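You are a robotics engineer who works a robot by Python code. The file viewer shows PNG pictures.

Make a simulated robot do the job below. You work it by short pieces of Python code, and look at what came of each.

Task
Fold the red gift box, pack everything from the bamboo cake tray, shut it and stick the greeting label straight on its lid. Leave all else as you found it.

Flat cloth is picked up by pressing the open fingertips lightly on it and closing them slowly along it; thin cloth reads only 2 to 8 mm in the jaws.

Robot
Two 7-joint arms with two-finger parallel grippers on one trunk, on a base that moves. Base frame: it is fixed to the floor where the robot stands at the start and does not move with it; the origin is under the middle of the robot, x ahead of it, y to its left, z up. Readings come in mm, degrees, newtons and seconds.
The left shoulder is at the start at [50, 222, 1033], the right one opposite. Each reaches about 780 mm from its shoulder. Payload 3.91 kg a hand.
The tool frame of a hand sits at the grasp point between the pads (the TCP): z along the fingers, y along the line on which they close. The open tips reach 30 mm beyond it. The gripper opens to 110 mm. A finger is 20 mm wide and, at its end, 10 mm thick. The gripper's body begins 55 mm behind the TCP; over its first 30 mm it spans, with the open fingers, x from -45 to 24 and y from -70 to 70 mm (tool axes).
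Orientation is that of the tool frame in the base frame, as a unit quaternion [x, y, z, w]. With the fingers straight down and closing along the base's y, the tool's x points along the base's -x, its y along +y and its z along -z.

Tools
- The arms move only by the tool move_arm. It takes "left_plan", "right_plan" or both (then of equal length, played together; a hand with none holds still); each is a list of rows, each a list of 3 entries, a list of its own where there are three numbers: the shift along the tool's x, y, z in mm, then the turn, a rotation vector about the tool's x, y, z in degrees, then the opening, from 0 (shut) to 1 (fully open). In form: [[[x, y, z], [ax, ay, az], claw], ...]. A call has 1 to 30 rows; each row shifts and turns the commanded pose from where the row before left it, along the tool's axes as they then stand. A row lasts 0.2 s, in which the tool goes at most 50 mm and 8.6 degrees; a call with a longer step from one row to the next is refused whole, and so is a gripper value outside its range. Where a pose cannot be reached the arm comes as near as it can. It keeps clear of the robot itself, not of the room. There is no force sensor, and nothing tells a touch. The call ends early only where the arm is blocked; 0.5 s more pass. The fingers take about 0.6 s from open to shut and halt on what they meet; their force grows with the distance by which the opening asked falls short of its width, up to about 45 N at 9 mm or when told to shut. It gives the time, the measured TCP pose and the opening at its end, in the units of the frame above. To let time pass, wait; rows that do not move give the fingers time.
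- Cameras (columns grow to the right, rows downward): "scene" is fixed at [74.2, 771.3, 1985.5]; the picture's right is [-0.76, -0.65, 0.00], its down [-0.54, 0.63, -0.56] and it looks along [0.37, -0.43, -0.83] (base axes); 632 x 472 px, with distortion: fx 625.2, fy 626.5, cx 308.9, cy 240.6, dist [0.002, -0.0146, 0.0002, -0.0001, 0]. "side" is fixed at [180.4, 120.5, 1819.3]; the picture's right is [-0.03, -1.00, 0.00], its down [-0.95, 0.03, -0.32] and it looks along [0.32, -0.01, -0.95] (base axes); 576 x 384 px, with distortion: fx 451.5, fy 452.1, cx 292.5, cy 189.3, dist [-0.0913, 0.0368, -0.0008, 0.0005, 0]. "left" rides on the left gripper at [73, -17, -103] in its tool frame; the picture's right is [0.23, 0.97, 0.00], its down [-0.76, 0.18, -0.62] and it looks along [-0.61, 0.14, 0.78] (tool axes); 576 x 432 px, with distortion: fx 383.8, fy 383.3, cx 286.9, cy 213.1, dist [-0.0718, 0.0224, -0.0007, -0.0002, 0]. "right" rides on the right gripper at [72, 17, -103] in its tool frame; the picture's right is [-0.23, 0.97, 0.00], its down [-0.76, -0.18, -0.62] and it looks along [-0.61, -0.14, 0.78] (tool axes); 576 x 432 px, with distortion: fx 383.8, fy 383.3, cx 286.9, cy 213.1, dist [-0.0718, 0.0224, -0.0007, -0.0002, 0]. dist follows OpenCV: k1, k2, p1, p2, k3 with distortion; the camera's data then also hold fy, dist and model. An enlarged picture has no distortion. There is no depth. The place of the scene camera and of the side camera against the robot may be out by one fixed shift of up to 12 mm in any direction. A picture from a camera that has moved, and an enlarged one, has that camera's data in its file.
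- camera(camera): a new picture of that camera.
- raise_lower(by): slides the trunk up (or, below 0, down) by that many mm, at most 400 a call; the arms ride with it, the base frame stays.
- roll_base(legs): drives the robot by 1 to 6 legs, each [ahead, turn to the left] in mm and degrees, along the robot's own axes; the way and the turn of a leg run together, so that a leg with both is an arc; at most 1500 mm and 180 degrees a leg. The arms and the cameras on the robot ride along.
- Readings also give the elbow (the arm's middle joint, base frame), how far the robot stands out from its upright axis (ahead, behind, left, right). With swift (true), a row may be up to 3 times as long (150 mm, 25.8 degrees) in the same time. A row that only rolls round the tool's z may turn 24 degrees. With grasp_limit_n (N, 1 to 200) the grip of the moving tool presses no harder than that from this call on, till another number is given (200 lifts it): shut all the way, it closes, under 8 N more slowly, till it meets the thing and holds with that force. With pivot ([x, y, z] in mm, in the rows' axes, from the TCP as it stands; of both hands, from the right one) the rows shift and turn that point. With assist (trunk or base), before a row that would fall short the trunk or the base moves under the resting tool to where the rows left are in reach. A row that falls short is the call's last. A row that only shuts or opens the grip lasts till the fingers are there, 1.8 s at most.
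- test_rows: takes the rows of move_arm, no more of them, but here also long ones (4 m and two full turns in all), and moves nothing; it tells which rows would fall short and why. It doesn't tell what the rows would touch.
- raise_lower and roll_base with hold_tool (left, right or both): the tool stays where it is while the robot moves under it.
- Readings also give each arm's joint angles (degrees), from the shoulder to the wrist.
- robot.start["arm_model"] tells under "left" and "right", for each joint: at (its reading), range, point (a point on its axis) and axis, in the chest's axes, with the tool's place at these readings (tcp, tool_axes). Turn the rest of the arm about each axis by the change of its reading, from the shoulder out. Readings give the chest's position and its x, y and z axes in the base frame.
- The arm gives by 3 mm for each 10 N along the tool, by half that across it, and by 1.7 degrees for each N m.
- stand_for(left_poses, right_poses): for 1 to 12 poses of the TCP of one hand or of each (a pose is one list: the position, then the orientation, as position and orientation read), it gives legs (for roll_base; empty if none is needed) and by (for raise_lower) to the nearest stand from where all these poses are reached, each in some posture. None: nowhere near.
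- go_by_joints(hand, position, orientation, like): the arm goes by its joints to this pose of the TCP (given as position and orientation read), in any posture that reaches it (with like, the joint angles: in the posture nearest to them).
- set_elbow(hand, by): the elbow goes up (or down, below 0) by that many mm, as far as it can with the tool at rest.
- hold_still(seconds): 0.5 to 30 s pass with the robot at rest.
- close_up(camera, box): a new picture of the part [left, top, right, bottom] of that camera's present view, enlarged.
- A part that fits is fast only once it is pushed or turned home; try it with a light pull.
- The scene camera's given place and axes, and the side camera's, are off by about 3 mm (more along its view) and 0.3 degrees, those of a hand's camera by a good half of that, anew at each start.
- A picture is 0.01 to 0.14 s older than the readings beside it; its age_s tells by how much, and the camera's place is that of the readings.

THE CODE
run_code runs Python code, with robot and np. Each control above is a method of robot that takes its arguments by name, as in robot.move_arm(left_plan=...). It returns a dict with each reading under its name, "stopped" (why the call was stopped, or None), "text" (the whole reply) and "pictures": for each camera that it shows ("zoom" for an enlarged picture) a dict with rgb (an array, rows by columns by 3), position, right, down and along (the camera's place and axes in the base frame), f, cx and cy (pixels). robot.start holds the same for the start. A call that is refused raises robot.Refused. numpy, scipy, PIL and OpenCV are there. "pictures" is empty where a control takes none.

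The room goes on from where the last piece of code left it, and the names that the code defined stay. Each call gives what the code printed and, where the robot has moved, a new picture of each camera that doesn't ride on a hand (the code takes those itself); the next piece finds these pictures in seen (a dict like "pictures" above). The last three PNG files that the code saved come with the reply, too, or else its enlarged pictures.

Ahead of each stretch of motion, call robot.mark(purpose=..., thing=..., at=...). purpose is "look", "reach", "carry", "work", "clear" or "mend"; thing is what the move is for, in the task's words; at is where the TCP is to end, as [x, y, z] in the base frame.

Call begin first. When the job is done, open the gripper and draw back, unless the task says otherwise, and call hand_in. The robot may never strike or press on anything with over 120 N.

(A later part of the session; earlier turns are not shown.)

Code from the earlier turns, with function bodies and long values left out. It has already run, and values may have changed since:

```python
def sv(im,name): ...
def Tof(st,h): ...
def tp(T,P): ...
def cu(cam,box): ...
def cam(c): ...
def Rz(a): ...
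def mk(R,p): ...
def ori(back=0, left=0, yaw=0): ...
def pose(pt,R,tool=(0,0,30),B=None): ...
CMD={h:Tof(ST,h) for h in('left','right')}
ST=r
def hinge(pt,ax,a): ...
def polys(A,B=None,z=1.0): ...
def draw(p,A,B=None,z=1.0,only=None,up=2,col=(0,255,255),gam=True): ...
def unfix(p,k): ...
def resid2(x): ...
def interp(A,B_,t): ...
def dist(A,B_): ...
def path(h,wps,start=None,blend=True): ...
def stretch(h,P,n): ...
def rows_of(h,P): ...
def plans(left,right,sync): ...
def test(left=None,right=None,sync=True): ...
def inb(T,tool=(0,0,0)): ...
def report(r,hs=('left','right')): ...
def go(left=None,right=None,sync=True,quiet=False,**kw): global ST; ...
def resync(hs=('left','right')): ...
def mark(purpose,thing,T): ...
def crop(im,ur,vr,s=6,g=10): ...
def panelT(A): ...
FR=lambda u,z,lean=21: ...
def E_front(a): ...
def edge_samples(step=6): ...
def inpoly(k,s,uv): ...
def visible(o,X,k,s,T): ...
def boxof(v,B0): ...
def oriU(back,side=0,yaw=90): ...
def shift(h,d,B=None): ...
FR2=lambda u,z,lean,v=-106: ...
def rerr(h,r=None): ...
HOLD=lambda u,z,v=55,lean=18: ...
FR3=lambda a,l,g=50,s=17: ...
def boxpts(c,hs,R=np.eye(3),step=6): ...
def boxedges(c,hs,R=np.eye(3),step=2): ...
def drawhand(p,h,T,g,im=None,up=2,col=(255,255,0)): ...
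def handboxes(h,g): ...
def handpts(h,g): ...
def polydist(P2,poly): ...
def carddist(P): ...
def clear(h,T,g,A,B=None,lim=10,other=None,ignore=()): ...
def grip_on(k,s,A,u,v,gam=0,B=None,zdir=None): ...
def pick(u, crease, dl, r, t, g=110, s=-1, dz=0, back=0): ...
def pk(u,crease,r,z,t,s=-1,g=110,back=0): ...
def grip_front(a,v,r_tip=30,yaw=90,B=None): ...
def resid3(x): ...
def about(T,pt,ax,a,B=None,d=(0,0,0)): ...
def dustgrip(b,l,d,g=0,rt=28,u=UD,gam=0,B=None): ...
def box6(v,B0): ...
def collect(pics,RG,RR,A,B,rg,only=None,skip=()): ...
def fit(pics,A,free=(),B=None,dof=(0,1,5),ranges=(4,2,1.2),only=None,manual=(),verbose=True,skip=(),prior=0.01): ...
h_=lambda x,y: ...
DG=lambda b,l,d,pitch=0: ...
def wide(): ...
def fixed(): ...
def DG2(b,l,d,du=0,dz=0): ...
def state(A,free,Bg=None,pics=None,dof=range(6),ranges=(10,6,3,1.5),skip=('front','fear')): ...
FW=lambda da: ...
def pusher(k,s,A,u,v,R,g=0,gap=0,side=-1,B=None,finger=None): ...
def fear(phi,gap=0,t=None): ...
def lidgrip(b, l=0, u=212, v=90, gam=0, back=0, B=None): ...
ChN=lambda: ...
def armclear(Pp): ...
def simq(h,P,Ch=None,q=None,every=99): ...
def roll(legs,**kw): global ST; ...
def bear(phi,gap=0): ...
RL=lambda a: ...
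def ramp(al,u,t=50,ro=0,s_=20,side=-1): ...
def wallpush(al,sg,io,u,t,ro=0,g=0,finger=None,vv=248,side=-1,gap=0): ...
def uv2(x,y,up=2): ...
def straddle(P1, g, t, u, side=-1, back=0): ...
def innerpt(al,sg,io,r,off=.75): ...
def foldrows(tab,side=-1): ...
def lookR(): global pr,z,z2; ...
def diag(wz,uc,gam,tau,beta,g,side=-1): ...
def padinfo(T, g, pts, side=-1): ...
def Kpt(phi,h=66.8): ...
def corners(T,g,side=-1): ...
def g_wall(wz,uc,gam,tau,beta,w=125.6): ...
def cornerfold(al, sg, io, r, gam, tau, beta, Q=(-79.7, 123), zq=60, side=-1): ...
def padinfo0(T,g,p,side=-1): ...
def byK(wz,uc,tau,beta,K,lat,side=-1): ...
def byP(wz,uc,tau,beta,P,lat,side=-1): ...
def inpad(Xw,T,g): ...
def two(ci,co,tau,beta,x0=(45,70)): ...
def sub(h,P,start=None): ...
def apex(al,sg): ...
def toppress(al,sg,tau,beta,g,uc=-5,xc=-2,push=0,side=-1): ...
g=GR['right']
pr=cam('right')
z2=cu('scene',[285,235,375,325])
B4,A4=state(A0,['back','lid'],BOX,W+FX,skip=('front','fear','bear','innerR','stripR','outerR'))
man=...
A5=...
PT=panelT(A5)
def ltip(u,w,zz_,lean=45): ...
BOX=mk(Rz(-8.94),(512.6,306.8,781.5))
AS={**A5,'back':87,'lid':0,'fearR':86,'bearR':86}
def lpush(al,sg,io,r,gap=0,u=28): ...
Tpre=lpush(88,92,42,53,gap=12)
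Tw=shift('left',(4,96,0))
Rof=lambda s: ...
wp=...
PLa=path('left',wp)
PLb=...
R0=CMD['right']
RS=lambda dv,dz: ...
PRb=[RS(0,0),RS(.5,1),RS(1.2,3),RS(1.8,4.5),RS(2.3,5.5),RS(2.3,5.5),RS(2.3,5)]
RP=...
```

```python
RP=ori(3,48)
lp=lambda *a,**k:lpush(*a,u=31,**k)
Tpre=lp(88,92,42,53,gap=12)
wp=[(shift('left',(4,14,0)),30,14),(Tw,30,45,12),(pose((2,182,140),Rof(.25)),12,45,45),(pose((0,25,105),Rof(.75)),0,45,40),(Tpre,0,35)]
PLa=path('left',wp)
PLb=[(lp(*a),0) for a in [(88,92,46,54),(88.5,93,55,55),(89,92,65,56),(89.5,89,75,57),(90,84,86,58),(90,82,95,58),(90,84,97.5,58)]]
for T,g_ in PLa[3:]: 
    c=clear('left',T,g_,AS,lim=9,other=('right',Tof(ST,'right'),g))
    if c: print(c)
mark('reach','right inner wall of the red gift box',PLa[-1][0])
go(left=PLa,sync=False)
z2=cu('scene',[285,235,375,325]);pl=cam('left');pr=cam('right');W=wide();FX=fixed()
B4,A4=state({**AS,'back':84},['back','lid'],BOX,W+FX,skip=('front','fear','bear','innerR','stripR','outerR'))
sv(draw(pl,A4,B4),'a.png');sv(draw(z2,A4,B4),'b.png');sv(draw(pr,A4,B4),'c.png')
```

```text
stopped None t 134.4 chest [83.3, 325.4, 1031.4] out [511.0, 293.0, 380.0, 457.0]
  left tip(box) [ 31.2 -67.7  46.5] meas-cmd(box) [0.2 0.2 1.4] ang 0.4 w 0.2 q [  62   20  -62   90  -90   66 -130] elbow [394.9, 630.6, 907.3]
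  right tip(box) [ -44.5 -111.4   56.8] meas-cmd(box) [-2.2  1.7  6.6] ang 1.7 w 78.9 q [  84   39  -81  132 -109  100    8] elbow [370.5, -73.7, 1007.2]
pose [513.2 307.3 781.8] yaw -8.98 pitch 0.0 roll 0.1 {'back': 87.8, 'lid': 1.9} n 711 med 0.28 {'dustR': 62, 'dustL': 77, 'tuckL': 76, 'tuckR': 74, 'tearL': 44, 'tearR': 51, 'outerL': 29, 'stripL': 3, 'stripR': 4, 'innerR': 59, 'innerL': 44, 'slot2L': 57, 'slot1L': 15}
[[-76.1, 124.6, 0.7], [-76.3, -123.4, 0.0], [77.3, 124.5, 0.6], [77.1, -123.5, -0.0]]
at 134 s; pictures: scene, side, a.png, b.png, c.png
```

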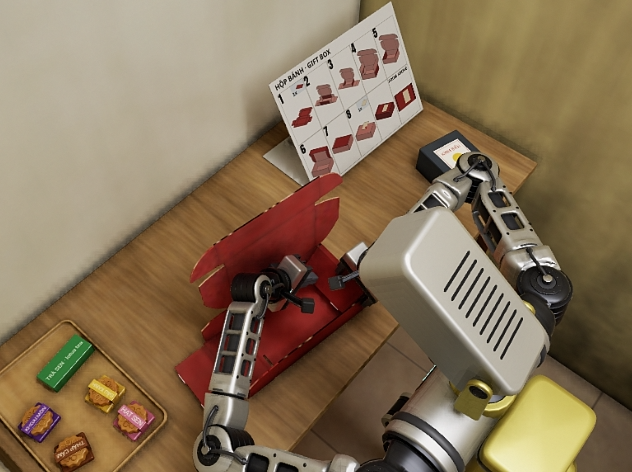

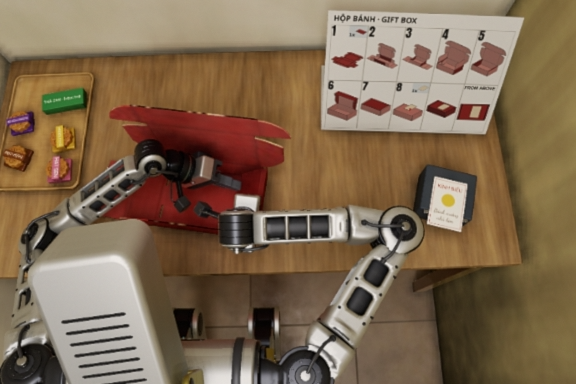

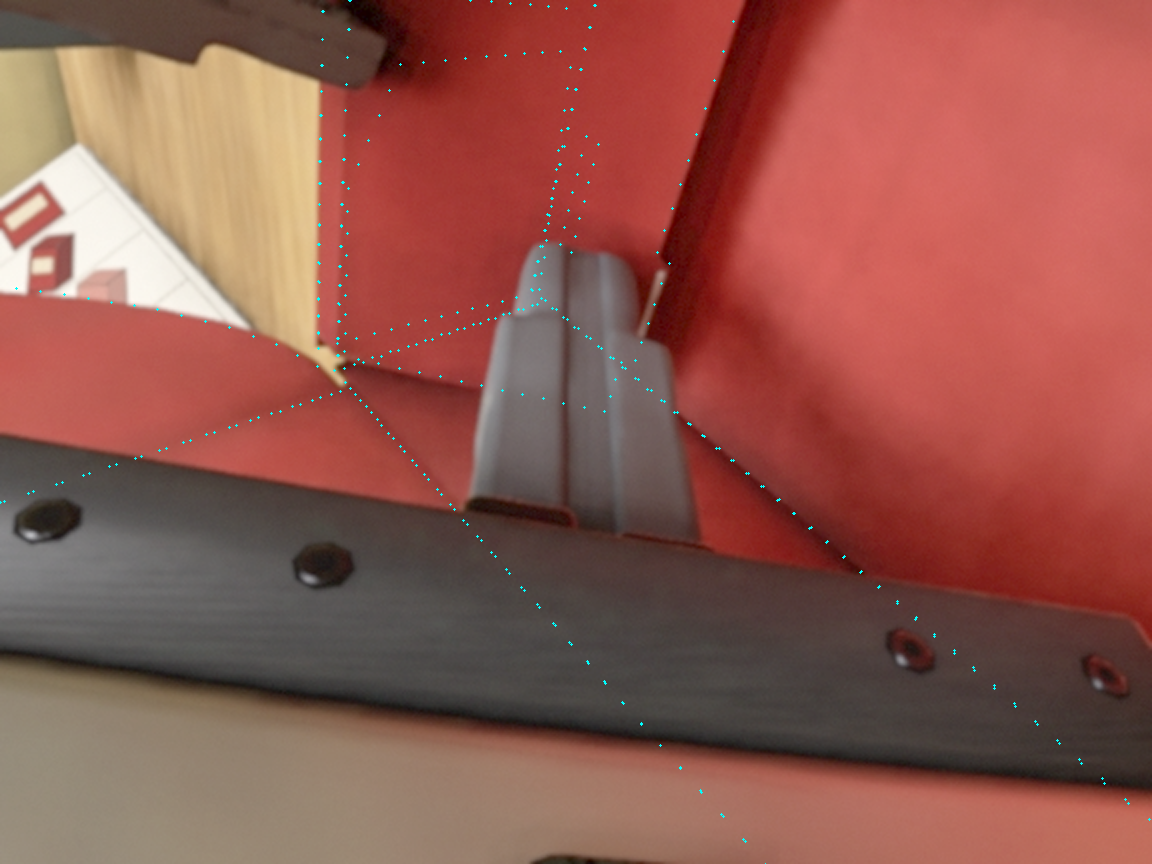

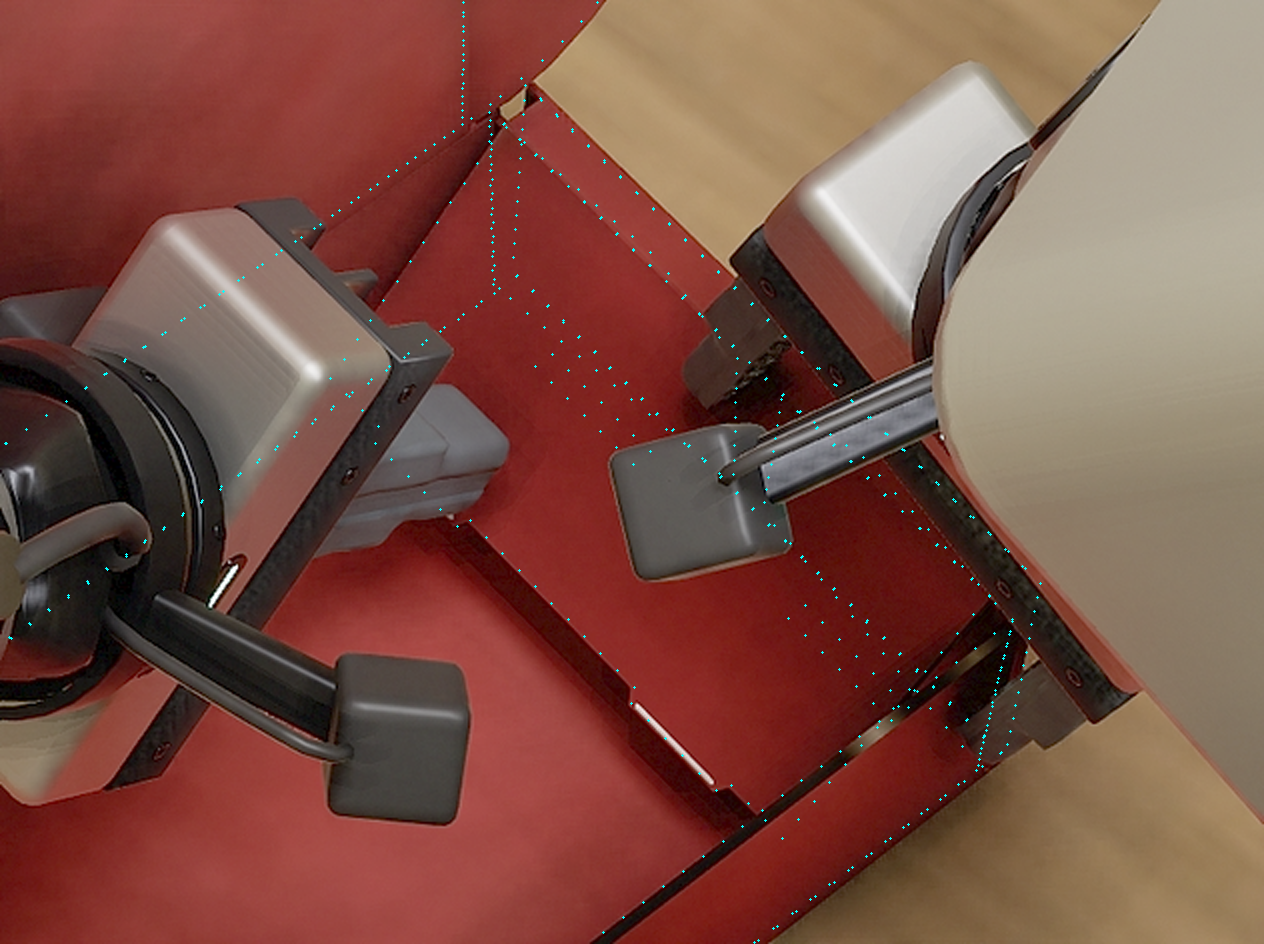

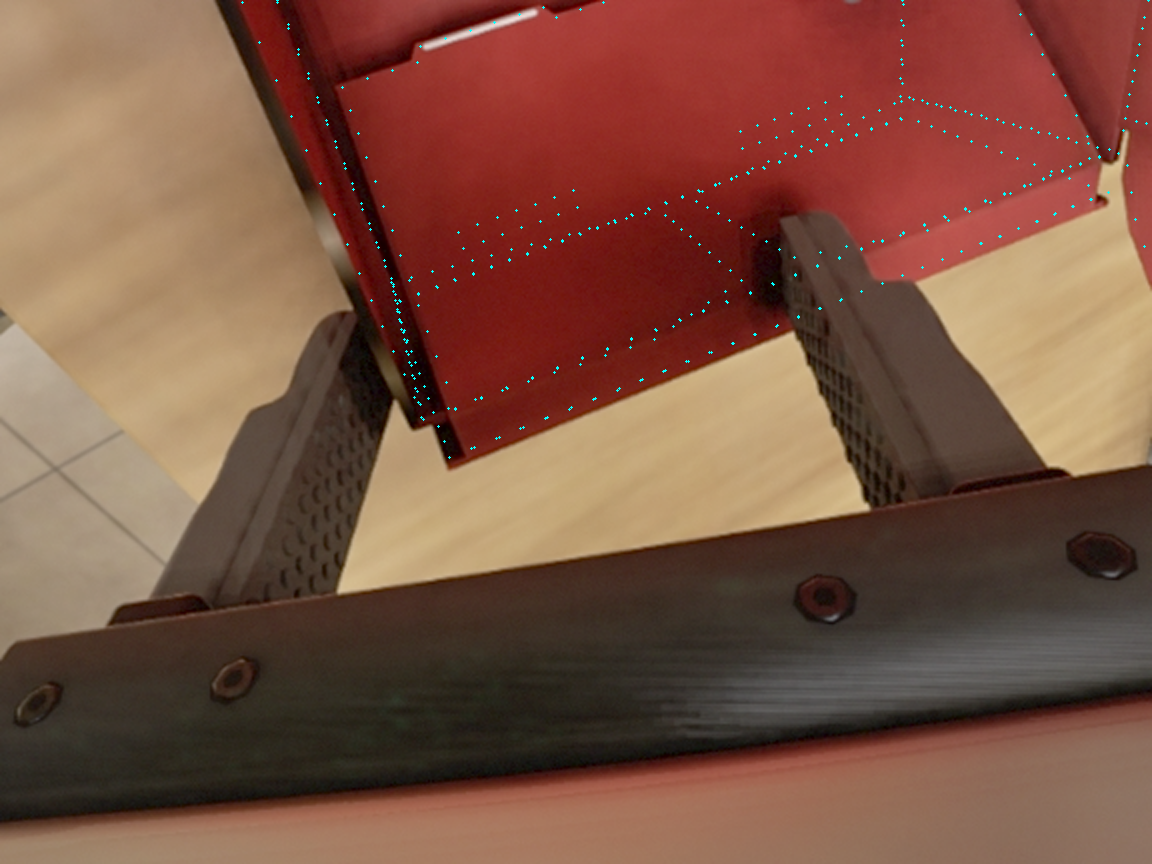

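```python
mark('work','right inner wall of the red gift box',PLb[-1][0])
r=go(left=PLb,right=PRb,sync=False)
print(r['text'][:600])
z2=cu('scene',[285,235,375,325]);pl=cam('left');pr=cam('right');W=wide();FX=fixed()
B4,A4=state({**A4,'outerR':90,'stripR':88,'innerR':92},['back','lid'],BOX,W+FX,skip=('front','fear','bear','innerR','stripR','outerR'))
sv(draw(pl,A4,B4),'a.png');sv(draw(z2,A4,B4),'b.png');sv(draw(pr,A4,B4),'c.png')
```

```text
stopped None t 136.8 chest [85.1, 325.2, 1031.3] out [505.0, 293.0, 348.0, 456.0]
  left tip(box) [  30.1 -108.    10.5] meas-cmd(box) [-0.8  0.6 -2.4] ang 0.4 w 0.2 q [  60   15  -66   86  -94   62 -130] elbow [394.3, 602.4, 890.9]
  right tip(box) [ -42.2 -111.    55.9] meas-cmd(box) [ 0.8 -0.   0.9] ang 0.1 w 78.7 q [  84   39  -80  131 -108  100    8] elbow [374.5, -76.2, 1006.9]
clock: 136.8
left_position: [527.6, 217.6, 812.1]
left_orientation: [0.063, 0.912, -0.406, -0.01]
left_width: 0.2
left_joint angles: [59.8, 14.7, -65.6, 86.2, -93.9, 61.8, -129.5]
left_elbow: [394.3, 602.4, 890.9]
right_position: [444.5, 205.1, 865.9]
right_orientation: [0.752, 0.641, 0.102, 0.118]
right_width: 78.7
right_joint angles: [83.8, 38.8, -80.3, 131.2, -107.7, 100.3, 7.6]
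right_elbow: [374.5, -76.2, 1006.9]
left joints allow a turn about the tool's z of: [40.0, -300.0]
right joints allow a turn about the tool's z of: [170.0, -180.0]
trunk travel left (down, up): [-274.0, 209.0]
robot
pose [520.6 290.3 780.5] yaw -12.87 pitch -0.4 roll 0.4 {'back': 86.0, 'lid': 0.4} n 621 med 0.30 {'dustL': 102, 'dustR': 70, 'tuckL': 80, 'tuckR': 67, 'tearL': 57, 'tearR': 47, 'outerL': 19, 'stripL': 6, 'innerL': 44, 'slot1L': 2, 'slot2L': 26, 'stripR': 3, 'innerR': 1}
[[-57.6, 113.9, -0.8], [-74.6, -133.5, -2.4], [95.4, 103.4, 0.4], [78.4, -144.0, -1.3]]
at 137 s; pictures: scene, side, a.png, b.png, c.png
```

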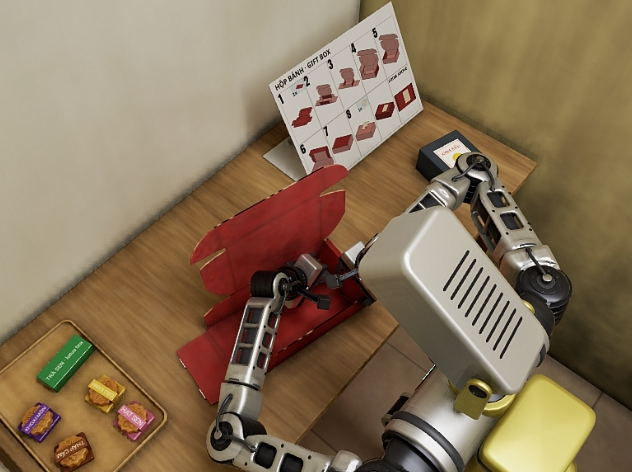

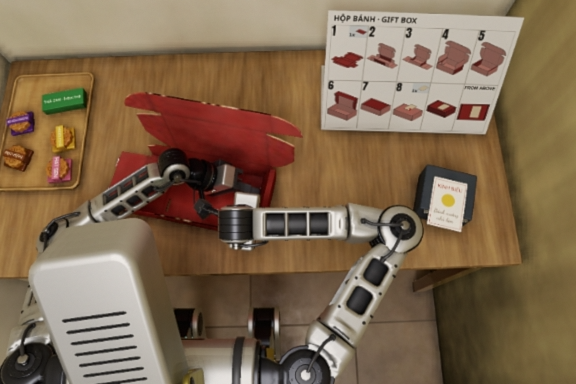

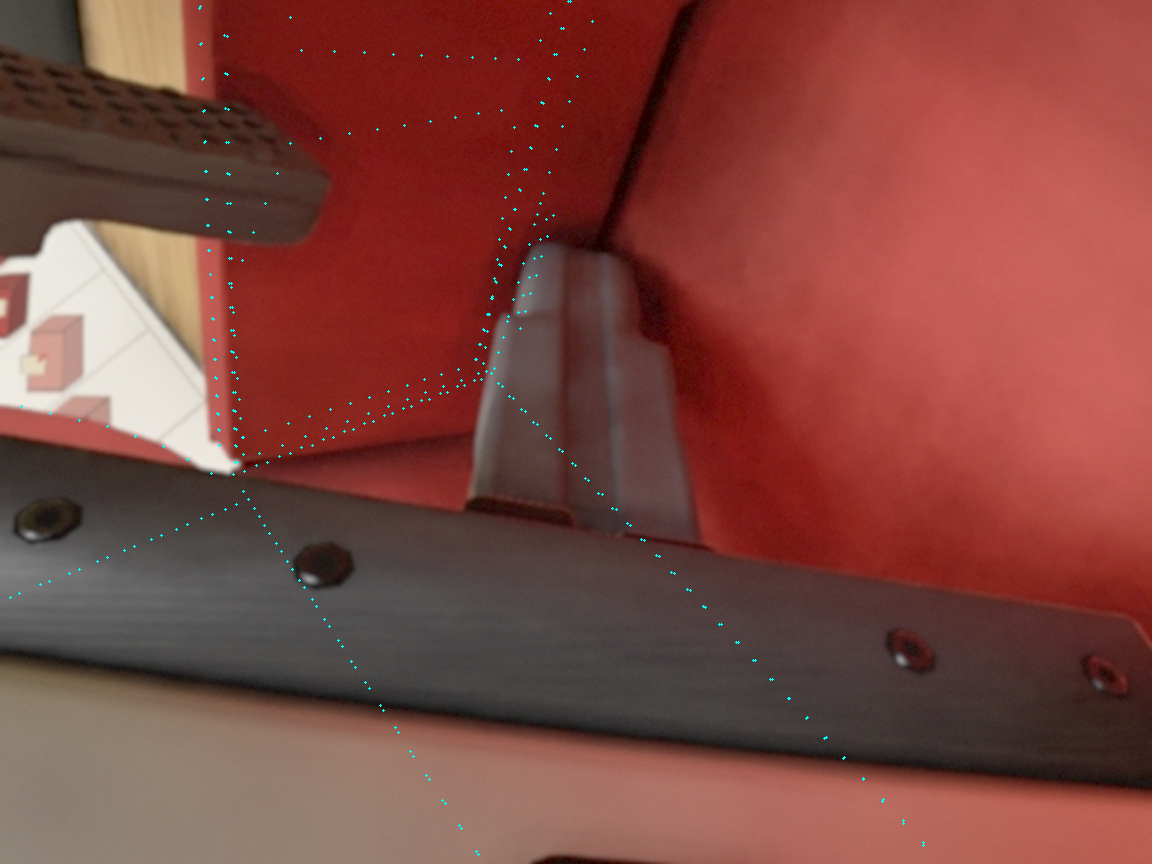

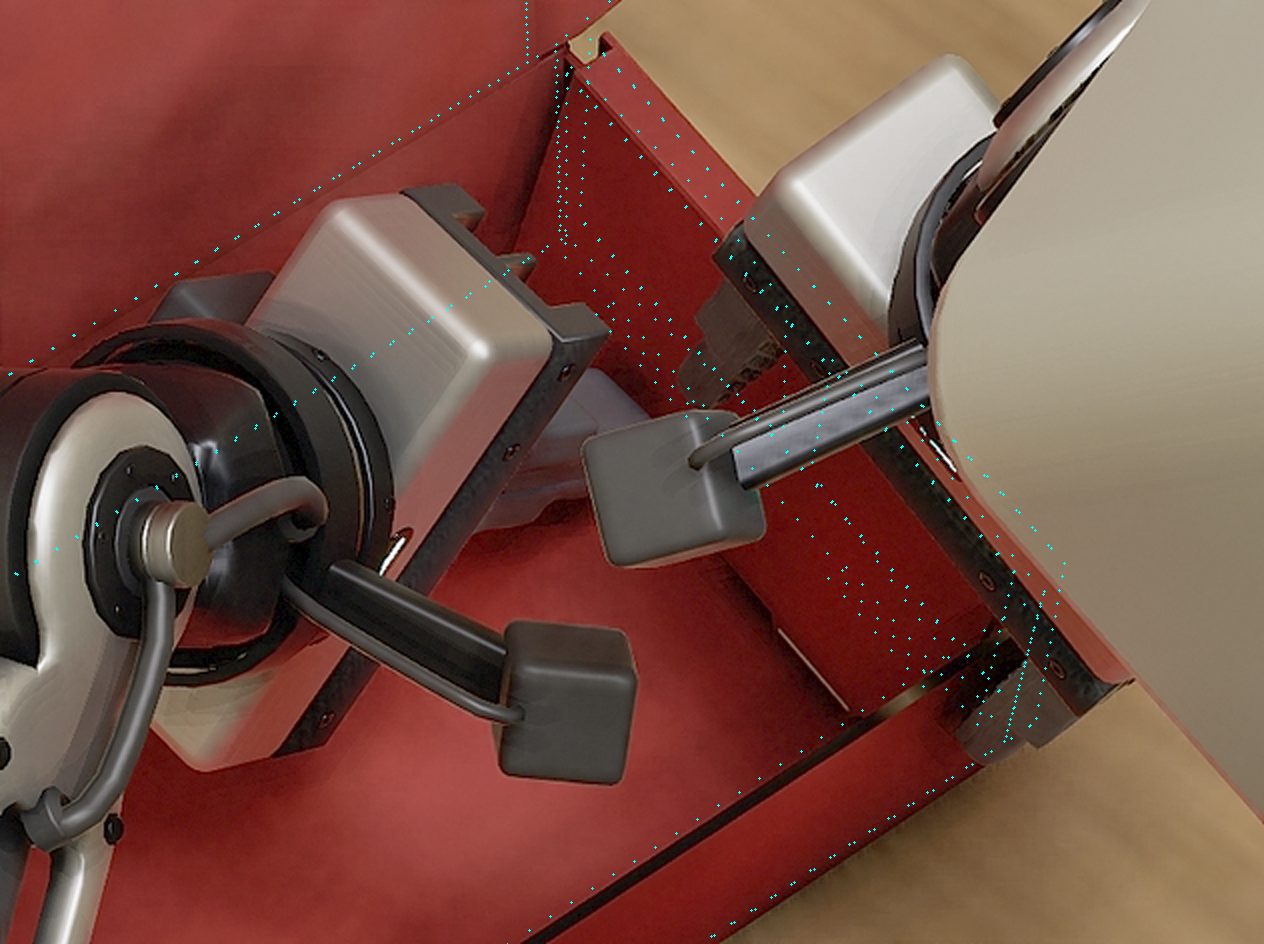

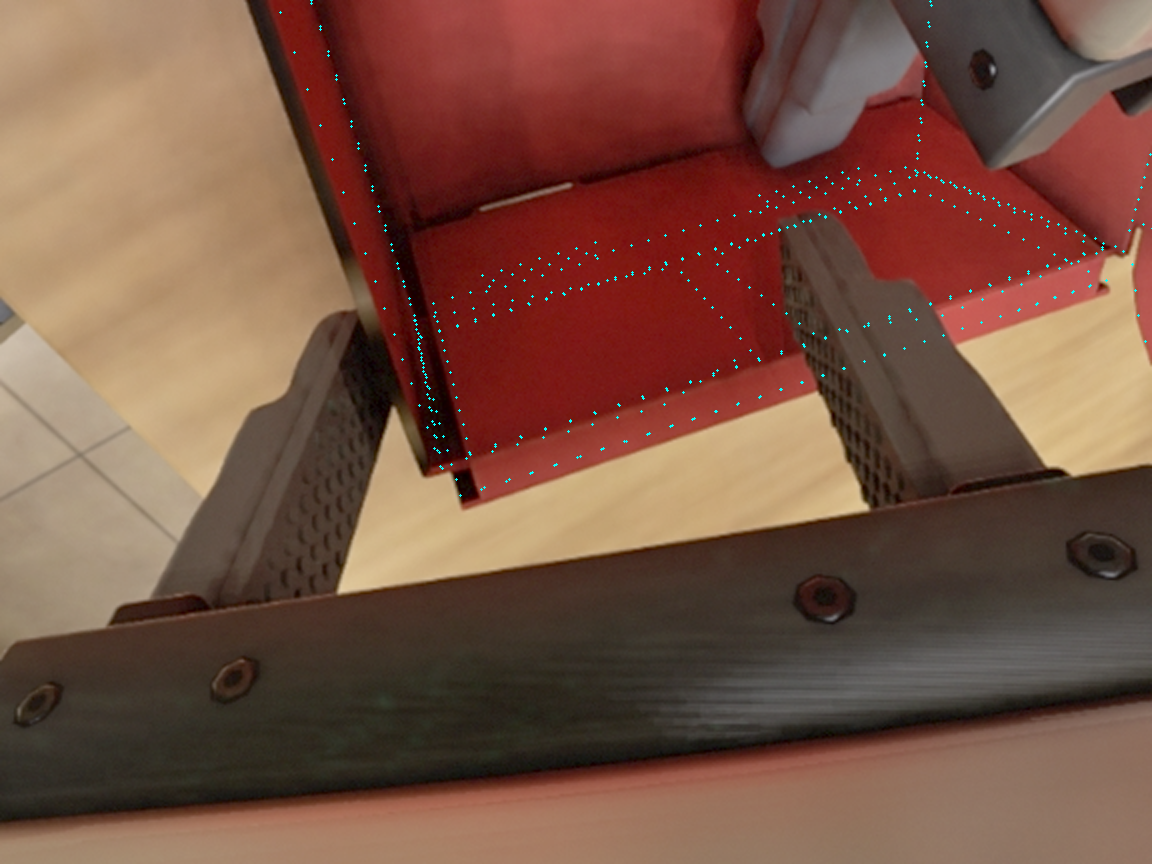

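```python
man=[(pr,'inner',-1,(-71,270.7),uv2(412,233)),(pr,'inner',-1,(-73.8,203.5),uv2(466,458)),(pr,'outer',-1,(-78.2,193.6),uv2(464,507)),(pr,'outer',-1,(78.2,193.6),uv2(1107,290)),(pr,'fear',-1,(-143.5,117.6),uv2(427,473)),(pr,'inner',-1,(71,270.7),uv2(916,97)),
 (z2,'inner',-1,(73.8,203.5),uv2(573,67)),(z2,'outer',-1,(78.2,193.6),uv2(604,35)),(z2,'bear',-1,(143.5,117.6),uv2(566,48)),(z2,'inner',-1,(-53.7,273.2),uv2(849,712)),(z2,'inner',-1,(-27.4,273.2),uv2(777,627))]
B5,A5=fit([pr,z2],{**A4,'stripR':90,'innerR':70},['front','back','outerR','stripR','innerR'],B=mk(Rz(-12.87),(520.6,290.3,781.5)),dof=(0,1,5),ranges=(),manual=man,prior=0.02)
PT=panelT(A5);print('H2',tp(PT['inner',-1],(0,-203.5,.75)),'H1',tp(PT['strip',-1],(0,-193.6,.75)),'tab',tp(PT['inner',-1],(0,-273.7,.75)))
Bi=np.linalg.inv(B5)
print('left tip',tp(Bi@Tof(ST,'left'),[(x,y,30) for x in(-10,10) for y in(-9,9)]))
print('right',tp(Bi@Tof(ST,'right'),[(10,g/2,30),(-10,g/2,30),(10,-g/2,30),(-10,-g/2,30)]))
za=cu('right',[190,60,400,270]);zb=cu('left',[230,0,400,130])
sv(draw(za,A5,B5),'a.png');sv(draw(zb,A5,B5),'b.png')
```

```text
pose [520.6 289.6 781.5] yaw -13.45 pitch 0.0 roll 0.0 {'front': 85.1, 'back': 86.8, 'outerR': 89.2, 'stripR': 95.4, 'innerR': 66.6} n 0 med 0.00 {}
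  manual res [-0.6  0.9  0.7  0.2 -0.5 -0.1  0.1  0.3  0.2  0.6  0.4  1.4  0.3  0.9 -0.8 -0.5 -0.4  0.4 -0.4  0.9 -1.5 -0.2]
H2 [   0.  -115.4   69.2] H1 [   0.  -125.2   70. ] tab [  0.  -92.8   2.8]
left tip [[ 37.1 -95.3  17.5]
 [ 36.2 -83.3   4.1]
 [ 17.2 -97.6  16.8]
 [ 16.3 -85.5   3.5]]
right [[  -8.7  -86.3   68. ]
 [  -7.2 -106.3   67.9]
 [ -83.2  -91.9   43.8]
 [ -81.6 -111.9   43.7]]
at 137 s; pictures: a.png, b.png
```

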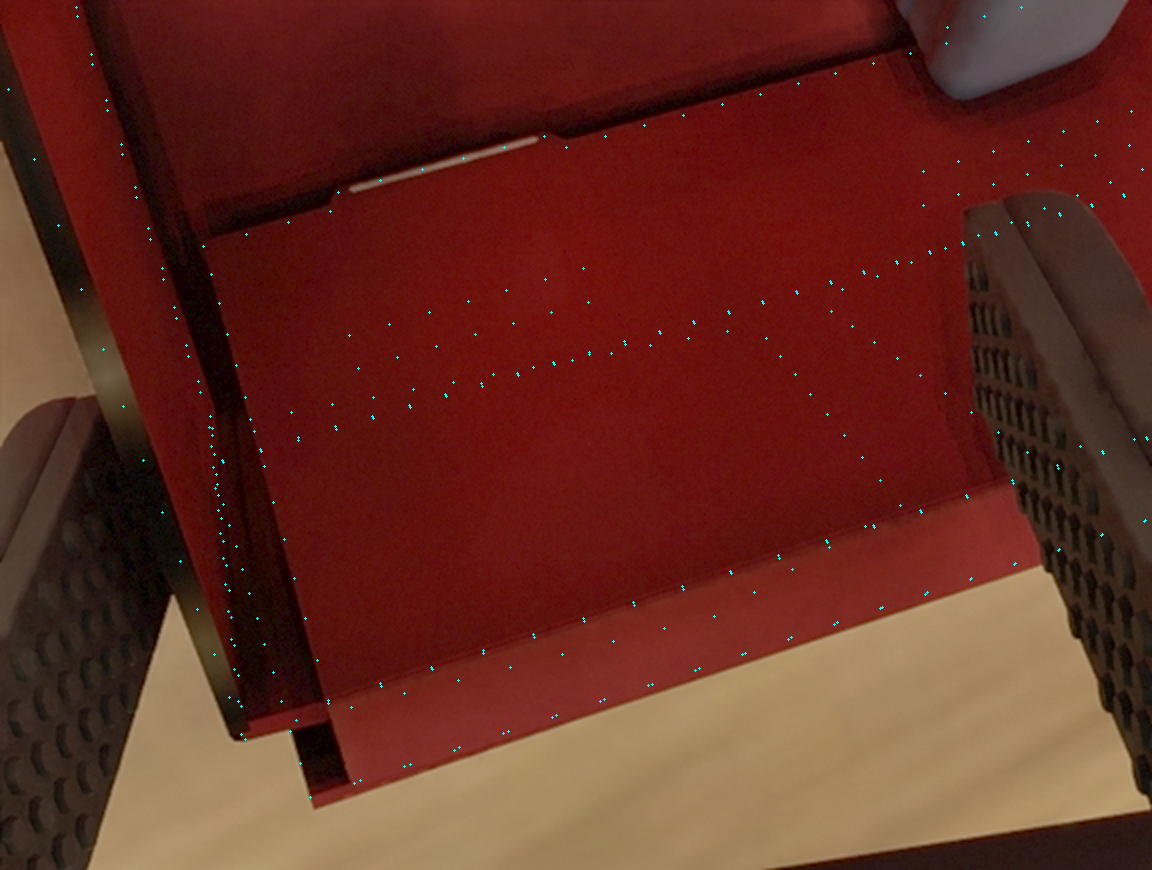

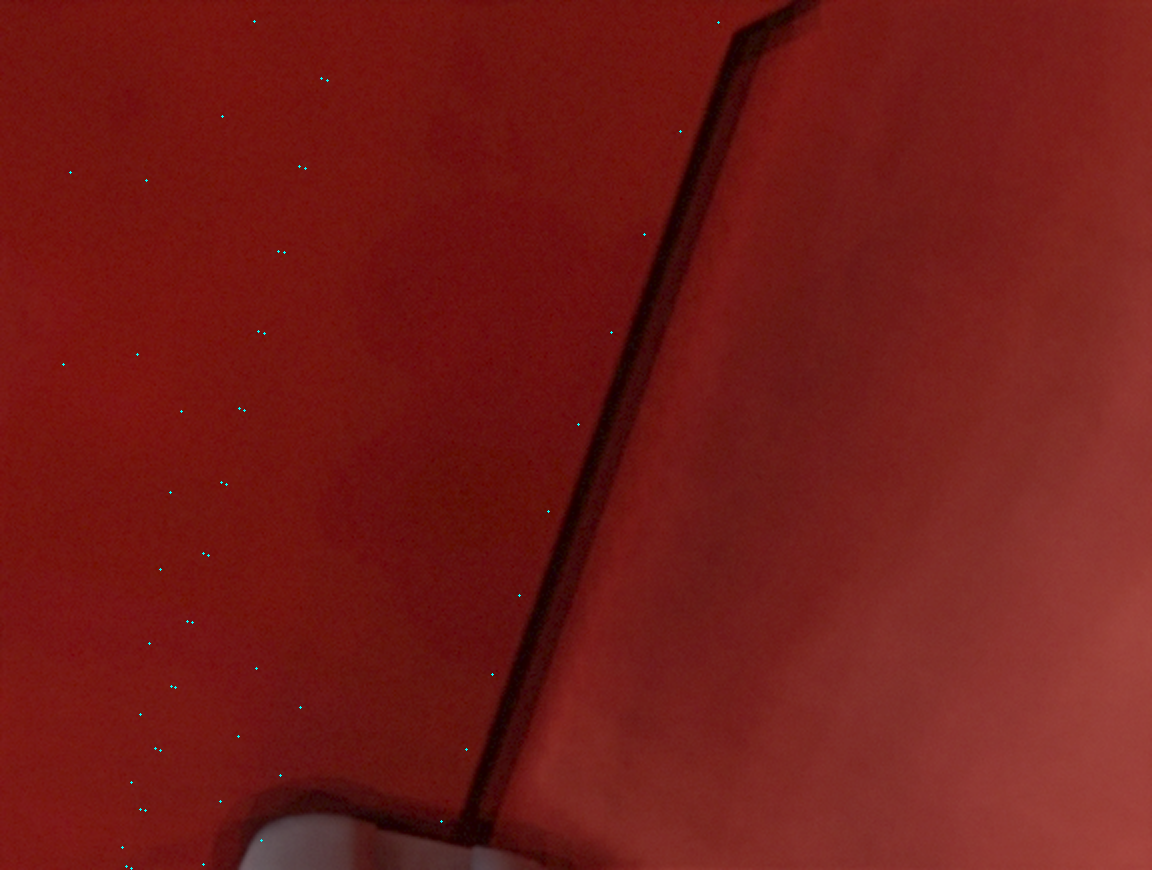

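```python
BOX=mk(Rz(-13.2),(520.6,289.9,781.5));AS={**A5,'fearR':86,'bearR':86}
def innerc(c,gam,tau,beta,g,side=-1):
    R=ori(beta,side*tau)@Rz(-side*gam);return pose((c[0],side*c[1],c[2]),R,tool=(0,-side*g/2,30)),g
print((np.linalg.inv(BOX)@CMD['right'])[:3,:3].round(2),tp(np.linalg.inv(BOX)@CMD['right'],(0,g/2,30)))
G1=[innerc(*a) for a in [((-8,93,69),86.5,0,16.5,85),((-9,90,70),78.5,0,15,88),((-10,89,70),70.5,0,13.5,90),((-13,89,69),62.3,0,12,89),((-17,89,67),54.1,0,10.5,83),((-21,89,65),45.9,0,9,75),((-25,89,62),37.7,0,7.5,66),((-29,90,58),29.5,0,6,57),((-33,91,53),21.3,0,4.5,50),((-37,92,48),13.1,0,3,44),((-40,94,43),5.5,0,1.5,39),((-41,97,39),0,0,0,32)]]
G2=[innerc(*a) for a in [((-41,102,36),0,0,0,24),((-41,107,34),0,0,0,18.3),((-41,111.5,32.5),0,0,0,13.5),((-41,115.3,31),0,0,0,8.5)]]
TLd=shift('left',(0,0,-5.5))
A=CMD['right']
for T,g_ in G1+G2:
    print(np.round(dist(A,T),1),clear('right',T,g_,AS,lim=9,other=('left',TLd,0)));A=T
simq('right',G1+G2,every=4)
print(test(left=[(TLd,0)]*len(G1+G2),right=G1+G2,sync=False))
print(tp(np.linalg.inv(BOX)@TLd,[(x,y,30) for x in(-10,10) for y in(-9,9)]))
```

```text
[[-0.1  0.9  0.3]
 [ 1.   0.1  0. ]
 [-0.   0.3 -0.9]] [ -9.1 -96.6  67.1]
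[5.2 2. ] {'tip-1>frontR': 7.5, 'tip+1>otherhand': 0.0, 'fin+1>otherhand': -3.5}
[4.  8.1] {'tip-1>frontR': 8.8, 'tip+1>otherhand': -2.5, 'fin+1>otherhand': -7.9}
[5.4 8.1] {'tip+1>otherhand': -2.2, 'fin+1>otherhand': -8.7}
[5.8 8.3] {'tip+1>otherhand': 0.9, 'fin+1>otherhand': -5.1}
[4.3 8.3] {'tip+1>otherhand': 5.1, 'fin+1>otherhand': -1.8}
[3.7 8.3] {'tip-1>outerR': 8.7, 'tip+1>otherhand': 8.0, 'fin+1>otherhand': 0.3}
[3.6 8.3] {'fin+1>otherhand': 1.5}
[4.  8.3] {'tip-1>outerR': 8.7, 'fin+1>otherhand': 3.9}
[4.5 8.3] {'tip-1>outerR': 8.0, 'tip-1>stripR': 8.8, 'fin+1>otherhand': 7.1}
[4.7 8.3] {'tip-1>outerR': 6.6, 'fin-1>outerR': 8.2, 'tip-1>stripR': 7.3, 'fin-1>stripR': 8.5, 'rail>otherhand': 2.2}
[4.8 7.7] {'tip-1>outerR': 5.9, 'fin-1>outerR': 5.9, 'tip-1>stripR': 6.7, 'fin-1>stripR': 6.7, 'rail>otherhand': -0.8}
[4.3 5.7] {'tip-1>fearR': 7.1, 'fin-1>fearR': 7.1, 'tip-1>outerR': 3.1, 'fin-1>outerR': 3.1, 'tip-1>stripR': 4.4, 'fin-1>stripR': 4.1, 'tip+1>innerR': 6.9, 'rail>otherhand': -1.0, 'house>otherhand': 6.4}
[3.2 0. ] {'tip-1>fearR': 4.1, 'fin-1>fearR': 4.1, 'tip-1>outerR': 0.1, 'fin-1>outerR': 0.0, 'tip-1>stripR': 5.3, 'fin-1>stripR': 0.7, 'tip+1>innerR': 1.2, 'rail>otherhand': -1.4, 'house>otherhand': 5.6}
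[2.9 0. ] {'tip-1>fearR': 3.4, 'fin-1>fearR': 3.4, 'tip-1>outerR': 0.0, 'fin-1>outerR': 0.0, 'fin+1>stripR': 8.5, 'tip-1>stripR': 7.3, 'fin-1>stripR': 1.5, 'tip+1>innerR': 0.0, 'fin+1>innerR': 4.8, 'rail>otherhand': -2.2, 'house>otherhand': 6.2}
[2.6 0. ] {'tip+1>fearR': 7.3, 'fin+1>fearR': 7.5, 'tip-1>fearR': 3.1, 'fin-1>fearR': 3.1, 'tip-1>outerR': 0.0, 'fin-1>outerR': 0.0, 'tip+1>stripR': 8.9, 'fin+1>stripR': 3.9, 'tip-1>stripR': 8.7, 'fin-1>stripR': 0.0, 'tip+1>innerR': 0.0, 'fin+1>innerR': 0.1, 'rail>otherhand': -2.4, 'house>otherhand': 5.7}
[2. 0.] {'tip+1>fearR': 3.5, 'fin+1>fearR': 3.7, 'tip-1>fearR': 1.9, 'fin-1>fearR': 1.9, 'tip+1>outerR': 8.7, 'tip-1>outerR': 0.2, 'fin-1>outerR': 0.5, 'fin+1>stripR': 0.1, 'fin-1>stripR': 0.0, 'tip+1>innerR': 0.0, 'fin+1>innerR': 0.0, 'fin-1>innerR': 7.7, 'rail>otherhand': -2.2, 'house>otherhand': 4.9}
   right 0 [  84   37  -80  130 -106  102    9] err 0 0 elbow [ 379.  -64. 1010.]
   right 4 [ 86  41 -80 128 -98  99 -29] err 0 0 elbow [ 366.  -83. 1018.]
   right 8 [ 85  42 -80 122 -94  98 -67] err 0 0 elbow [ 364.  -85. 1016.]
   right 12 [ 84  42 -81 118 -92  96 -91] err 0 0 elbow [ 364.  -84. 1008.]
   right 15 [ 83  43 -82 119 -93  96 -92] err 0 0 elbow [ 360.  -89. 1006.]
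   arm clearance {}
16 rows: every row is in reach
[[ 37.7 -96.3  14.5]
 [ 36.8 -84.3   1.1]
 [ 17.9 -98.6  13.8]
 [ 17.  -86.5   0.4]]
at 137 s; pictures: scene, side
```

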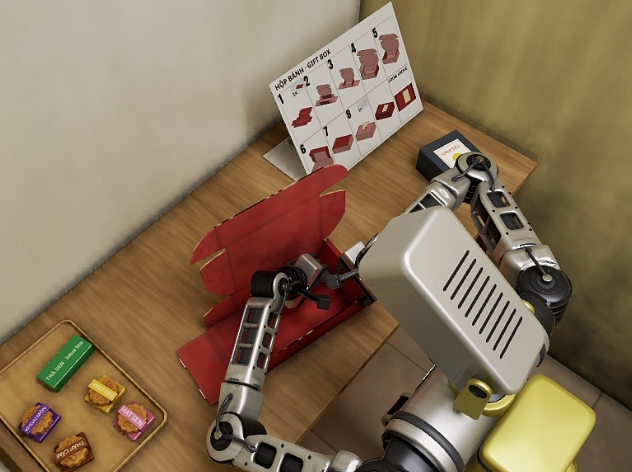

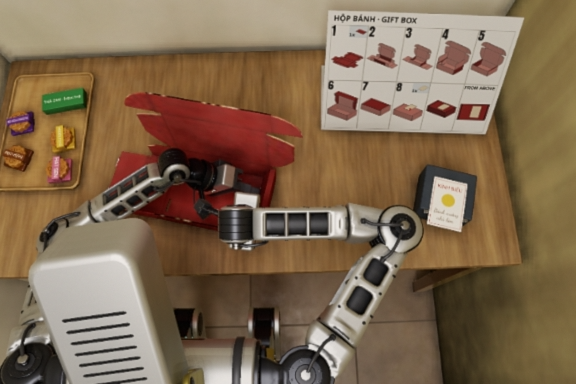

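```python
G1=[innerc(*a) for a in [((-14,96,68.5),87,0,17.5,78.7),((-20,94,69),79,0,17,76),((-25,93,69),71,0,16,74),((-29,93,68),63,0,15,71),((-32,93,66),54.8,0,14,67),((-35,93,64),46.6,0,13,63),((-37,93,61),38.4,0,12,58),((-39,93,57),30.2,0,11,53),((-40,93,53),22,0,10,48),((-41,93.5,48),13.8,0,9,43),((-42,94.5,43),6,0,8,39),((-42,96.5,39),0,0,7,33)]]
G2=[innerc(*a) for a in [((-42,102,36),0,0,7,24),((-42,107,34),0,0,7,18.3),((-42,111.5,32.5),0,0,7,13.5),((-42,115.3,31),0,0,7,8.5)]]
A=CMD['right']
for T,g_ in G1+G2[-1:]:
    print(np.round(dist(A,T),1),clear('right',T,g_,AS,lim=7,other=('left',TLd,0)));A=T
print(test(left=[(TLd,0)]*len(G1+G2),right=G1+G2,sync=False))
```

```text
[5.6 1.6] {'tip+1>otherhand': 5.3, 'fin+1>otherhand': 1.4}
[5.3 8. ] {'fin+1>otherhand': 3.3}
[4.7 8.1] {}
[4.1 8.1] {}
[3.5 8.3] {}
[3.  8.3] {}
[3.7 8.3] {'tip-1>outerR': 6.7}
[4.1 8.3] {}
[4.8 8.3] {}
[5.4 8.3] {'tip-1>outerR': 6.9}
[5.1 7.9] {'tip-1>outerR': 6.3, 'fin-1>outerR': 6.3, 'tip-1>stripR': 7.0, 'fin-1>stripR': 7.0}
[4.5 6.1] {'tip-1>outerR': 3.5, 'fin-1>outerR': 3.5, 'tip-1>stripR': 4.4, 'fin-1>stripR': 4.3}
[10.3  0. ] {'tip+1>fearR': 3.4, 'fin+1>fearR': 3.3, 'tip-1>fearR': 2.1, 'fin-1>fearR': 2.2, 'tip-1>outerR': 0.1, 'fin-1>outerR': 0.5, 'fin+1>stripR': 0.0, 'fin-1>stripR': 0.0, 'tip+1>innerR': 0.0, 'fin+1>innerR': 0.0}
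16 rows: every row is in reach
at 137 s; pictures: scene, side
```

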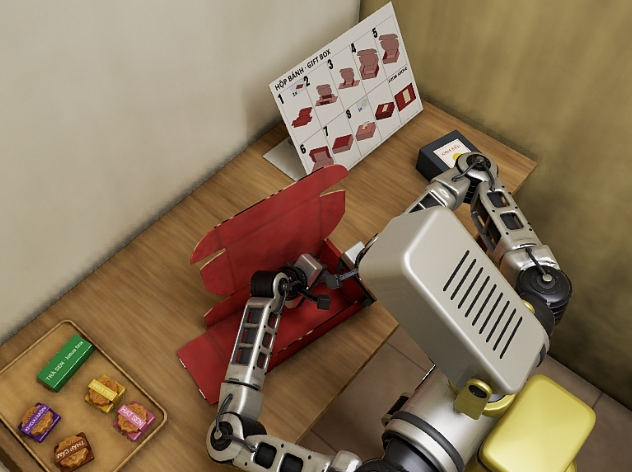

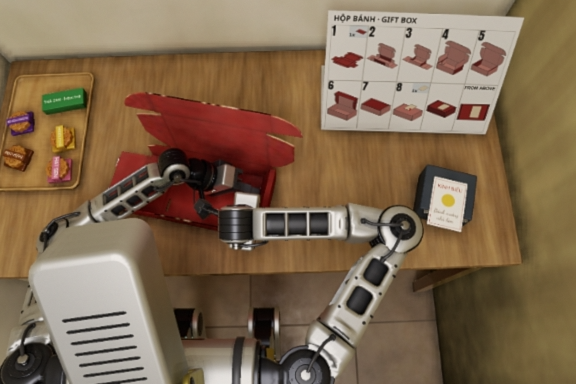

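```python
mark('reach','right side wall of the red gift box',G1[-1][0])
go(left=[(shift('left',(0,0,-3)),0)]+[(TLd,0)]*len(G1),right=[(CMD['right'],g)]+G1,sync=False)
z2=cu('scene',[285,225,375,315]);pl=cam('left');pr=cam('right');W=wide();FX=fixed()
B4,A4=state(AS,['back','lid'],BOX,W+FX,skip=('front','fear','bear','innerR','stripR','outerR'))
sv(draw(pl,A4,B4),'a.png');sv(draw(z2,A4,B4),'b.png');sv(draw(pr,A4,B4),'c.png')
```

```text
stopped None t 140.0 chest [83.7, 325.4, 1035.6] out [505.0, 293.0, 349.0, 467.0]
  left tip(box) [ 26.6 -91.7   7.8] meas-cmd(box) [-0.6 -0.2  0.3] ang 0.4 w 0.2 q [  59   15  -66   86  -94   61 -130] elbow [391.4, 601.3, 891.1]
  right tip(box) [ -42.  -112.9   37.2] meas-cmd(box) [-0.1  0.1 -1.8] ang 0.3 w 33.1 q [ 86  42 -85 124 -98  94 -87] elbow [363.7, -89.0, 1023.8]
pose [520.2 288.6 781.5] yaw -13.10 pitch 0.0 roll 0.1 {'back': 84.0, 'lid': 0.7} n 708 med 0.31 {'dustL': 99, 'dustR': 62, 'tuckL': 80, 'tuckR': 64, 'tearL': 56, 'tearR': 53, 'outerL': 22, 'stripL': 6, 'stripR': 7, 'innerR': 23, 'innerL': 65, 'slot2L': 30, 'outerR': 3, 'slot1L': 3}
[[-77.0, 122.5, 0.2], [-76.6, -125.5, -0.2], [76.4, 122.8, 0.2], [76.8, -125.2, -0.2]]
at 140 s; pictures: scene, side, a.png, b.png, c.png
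```

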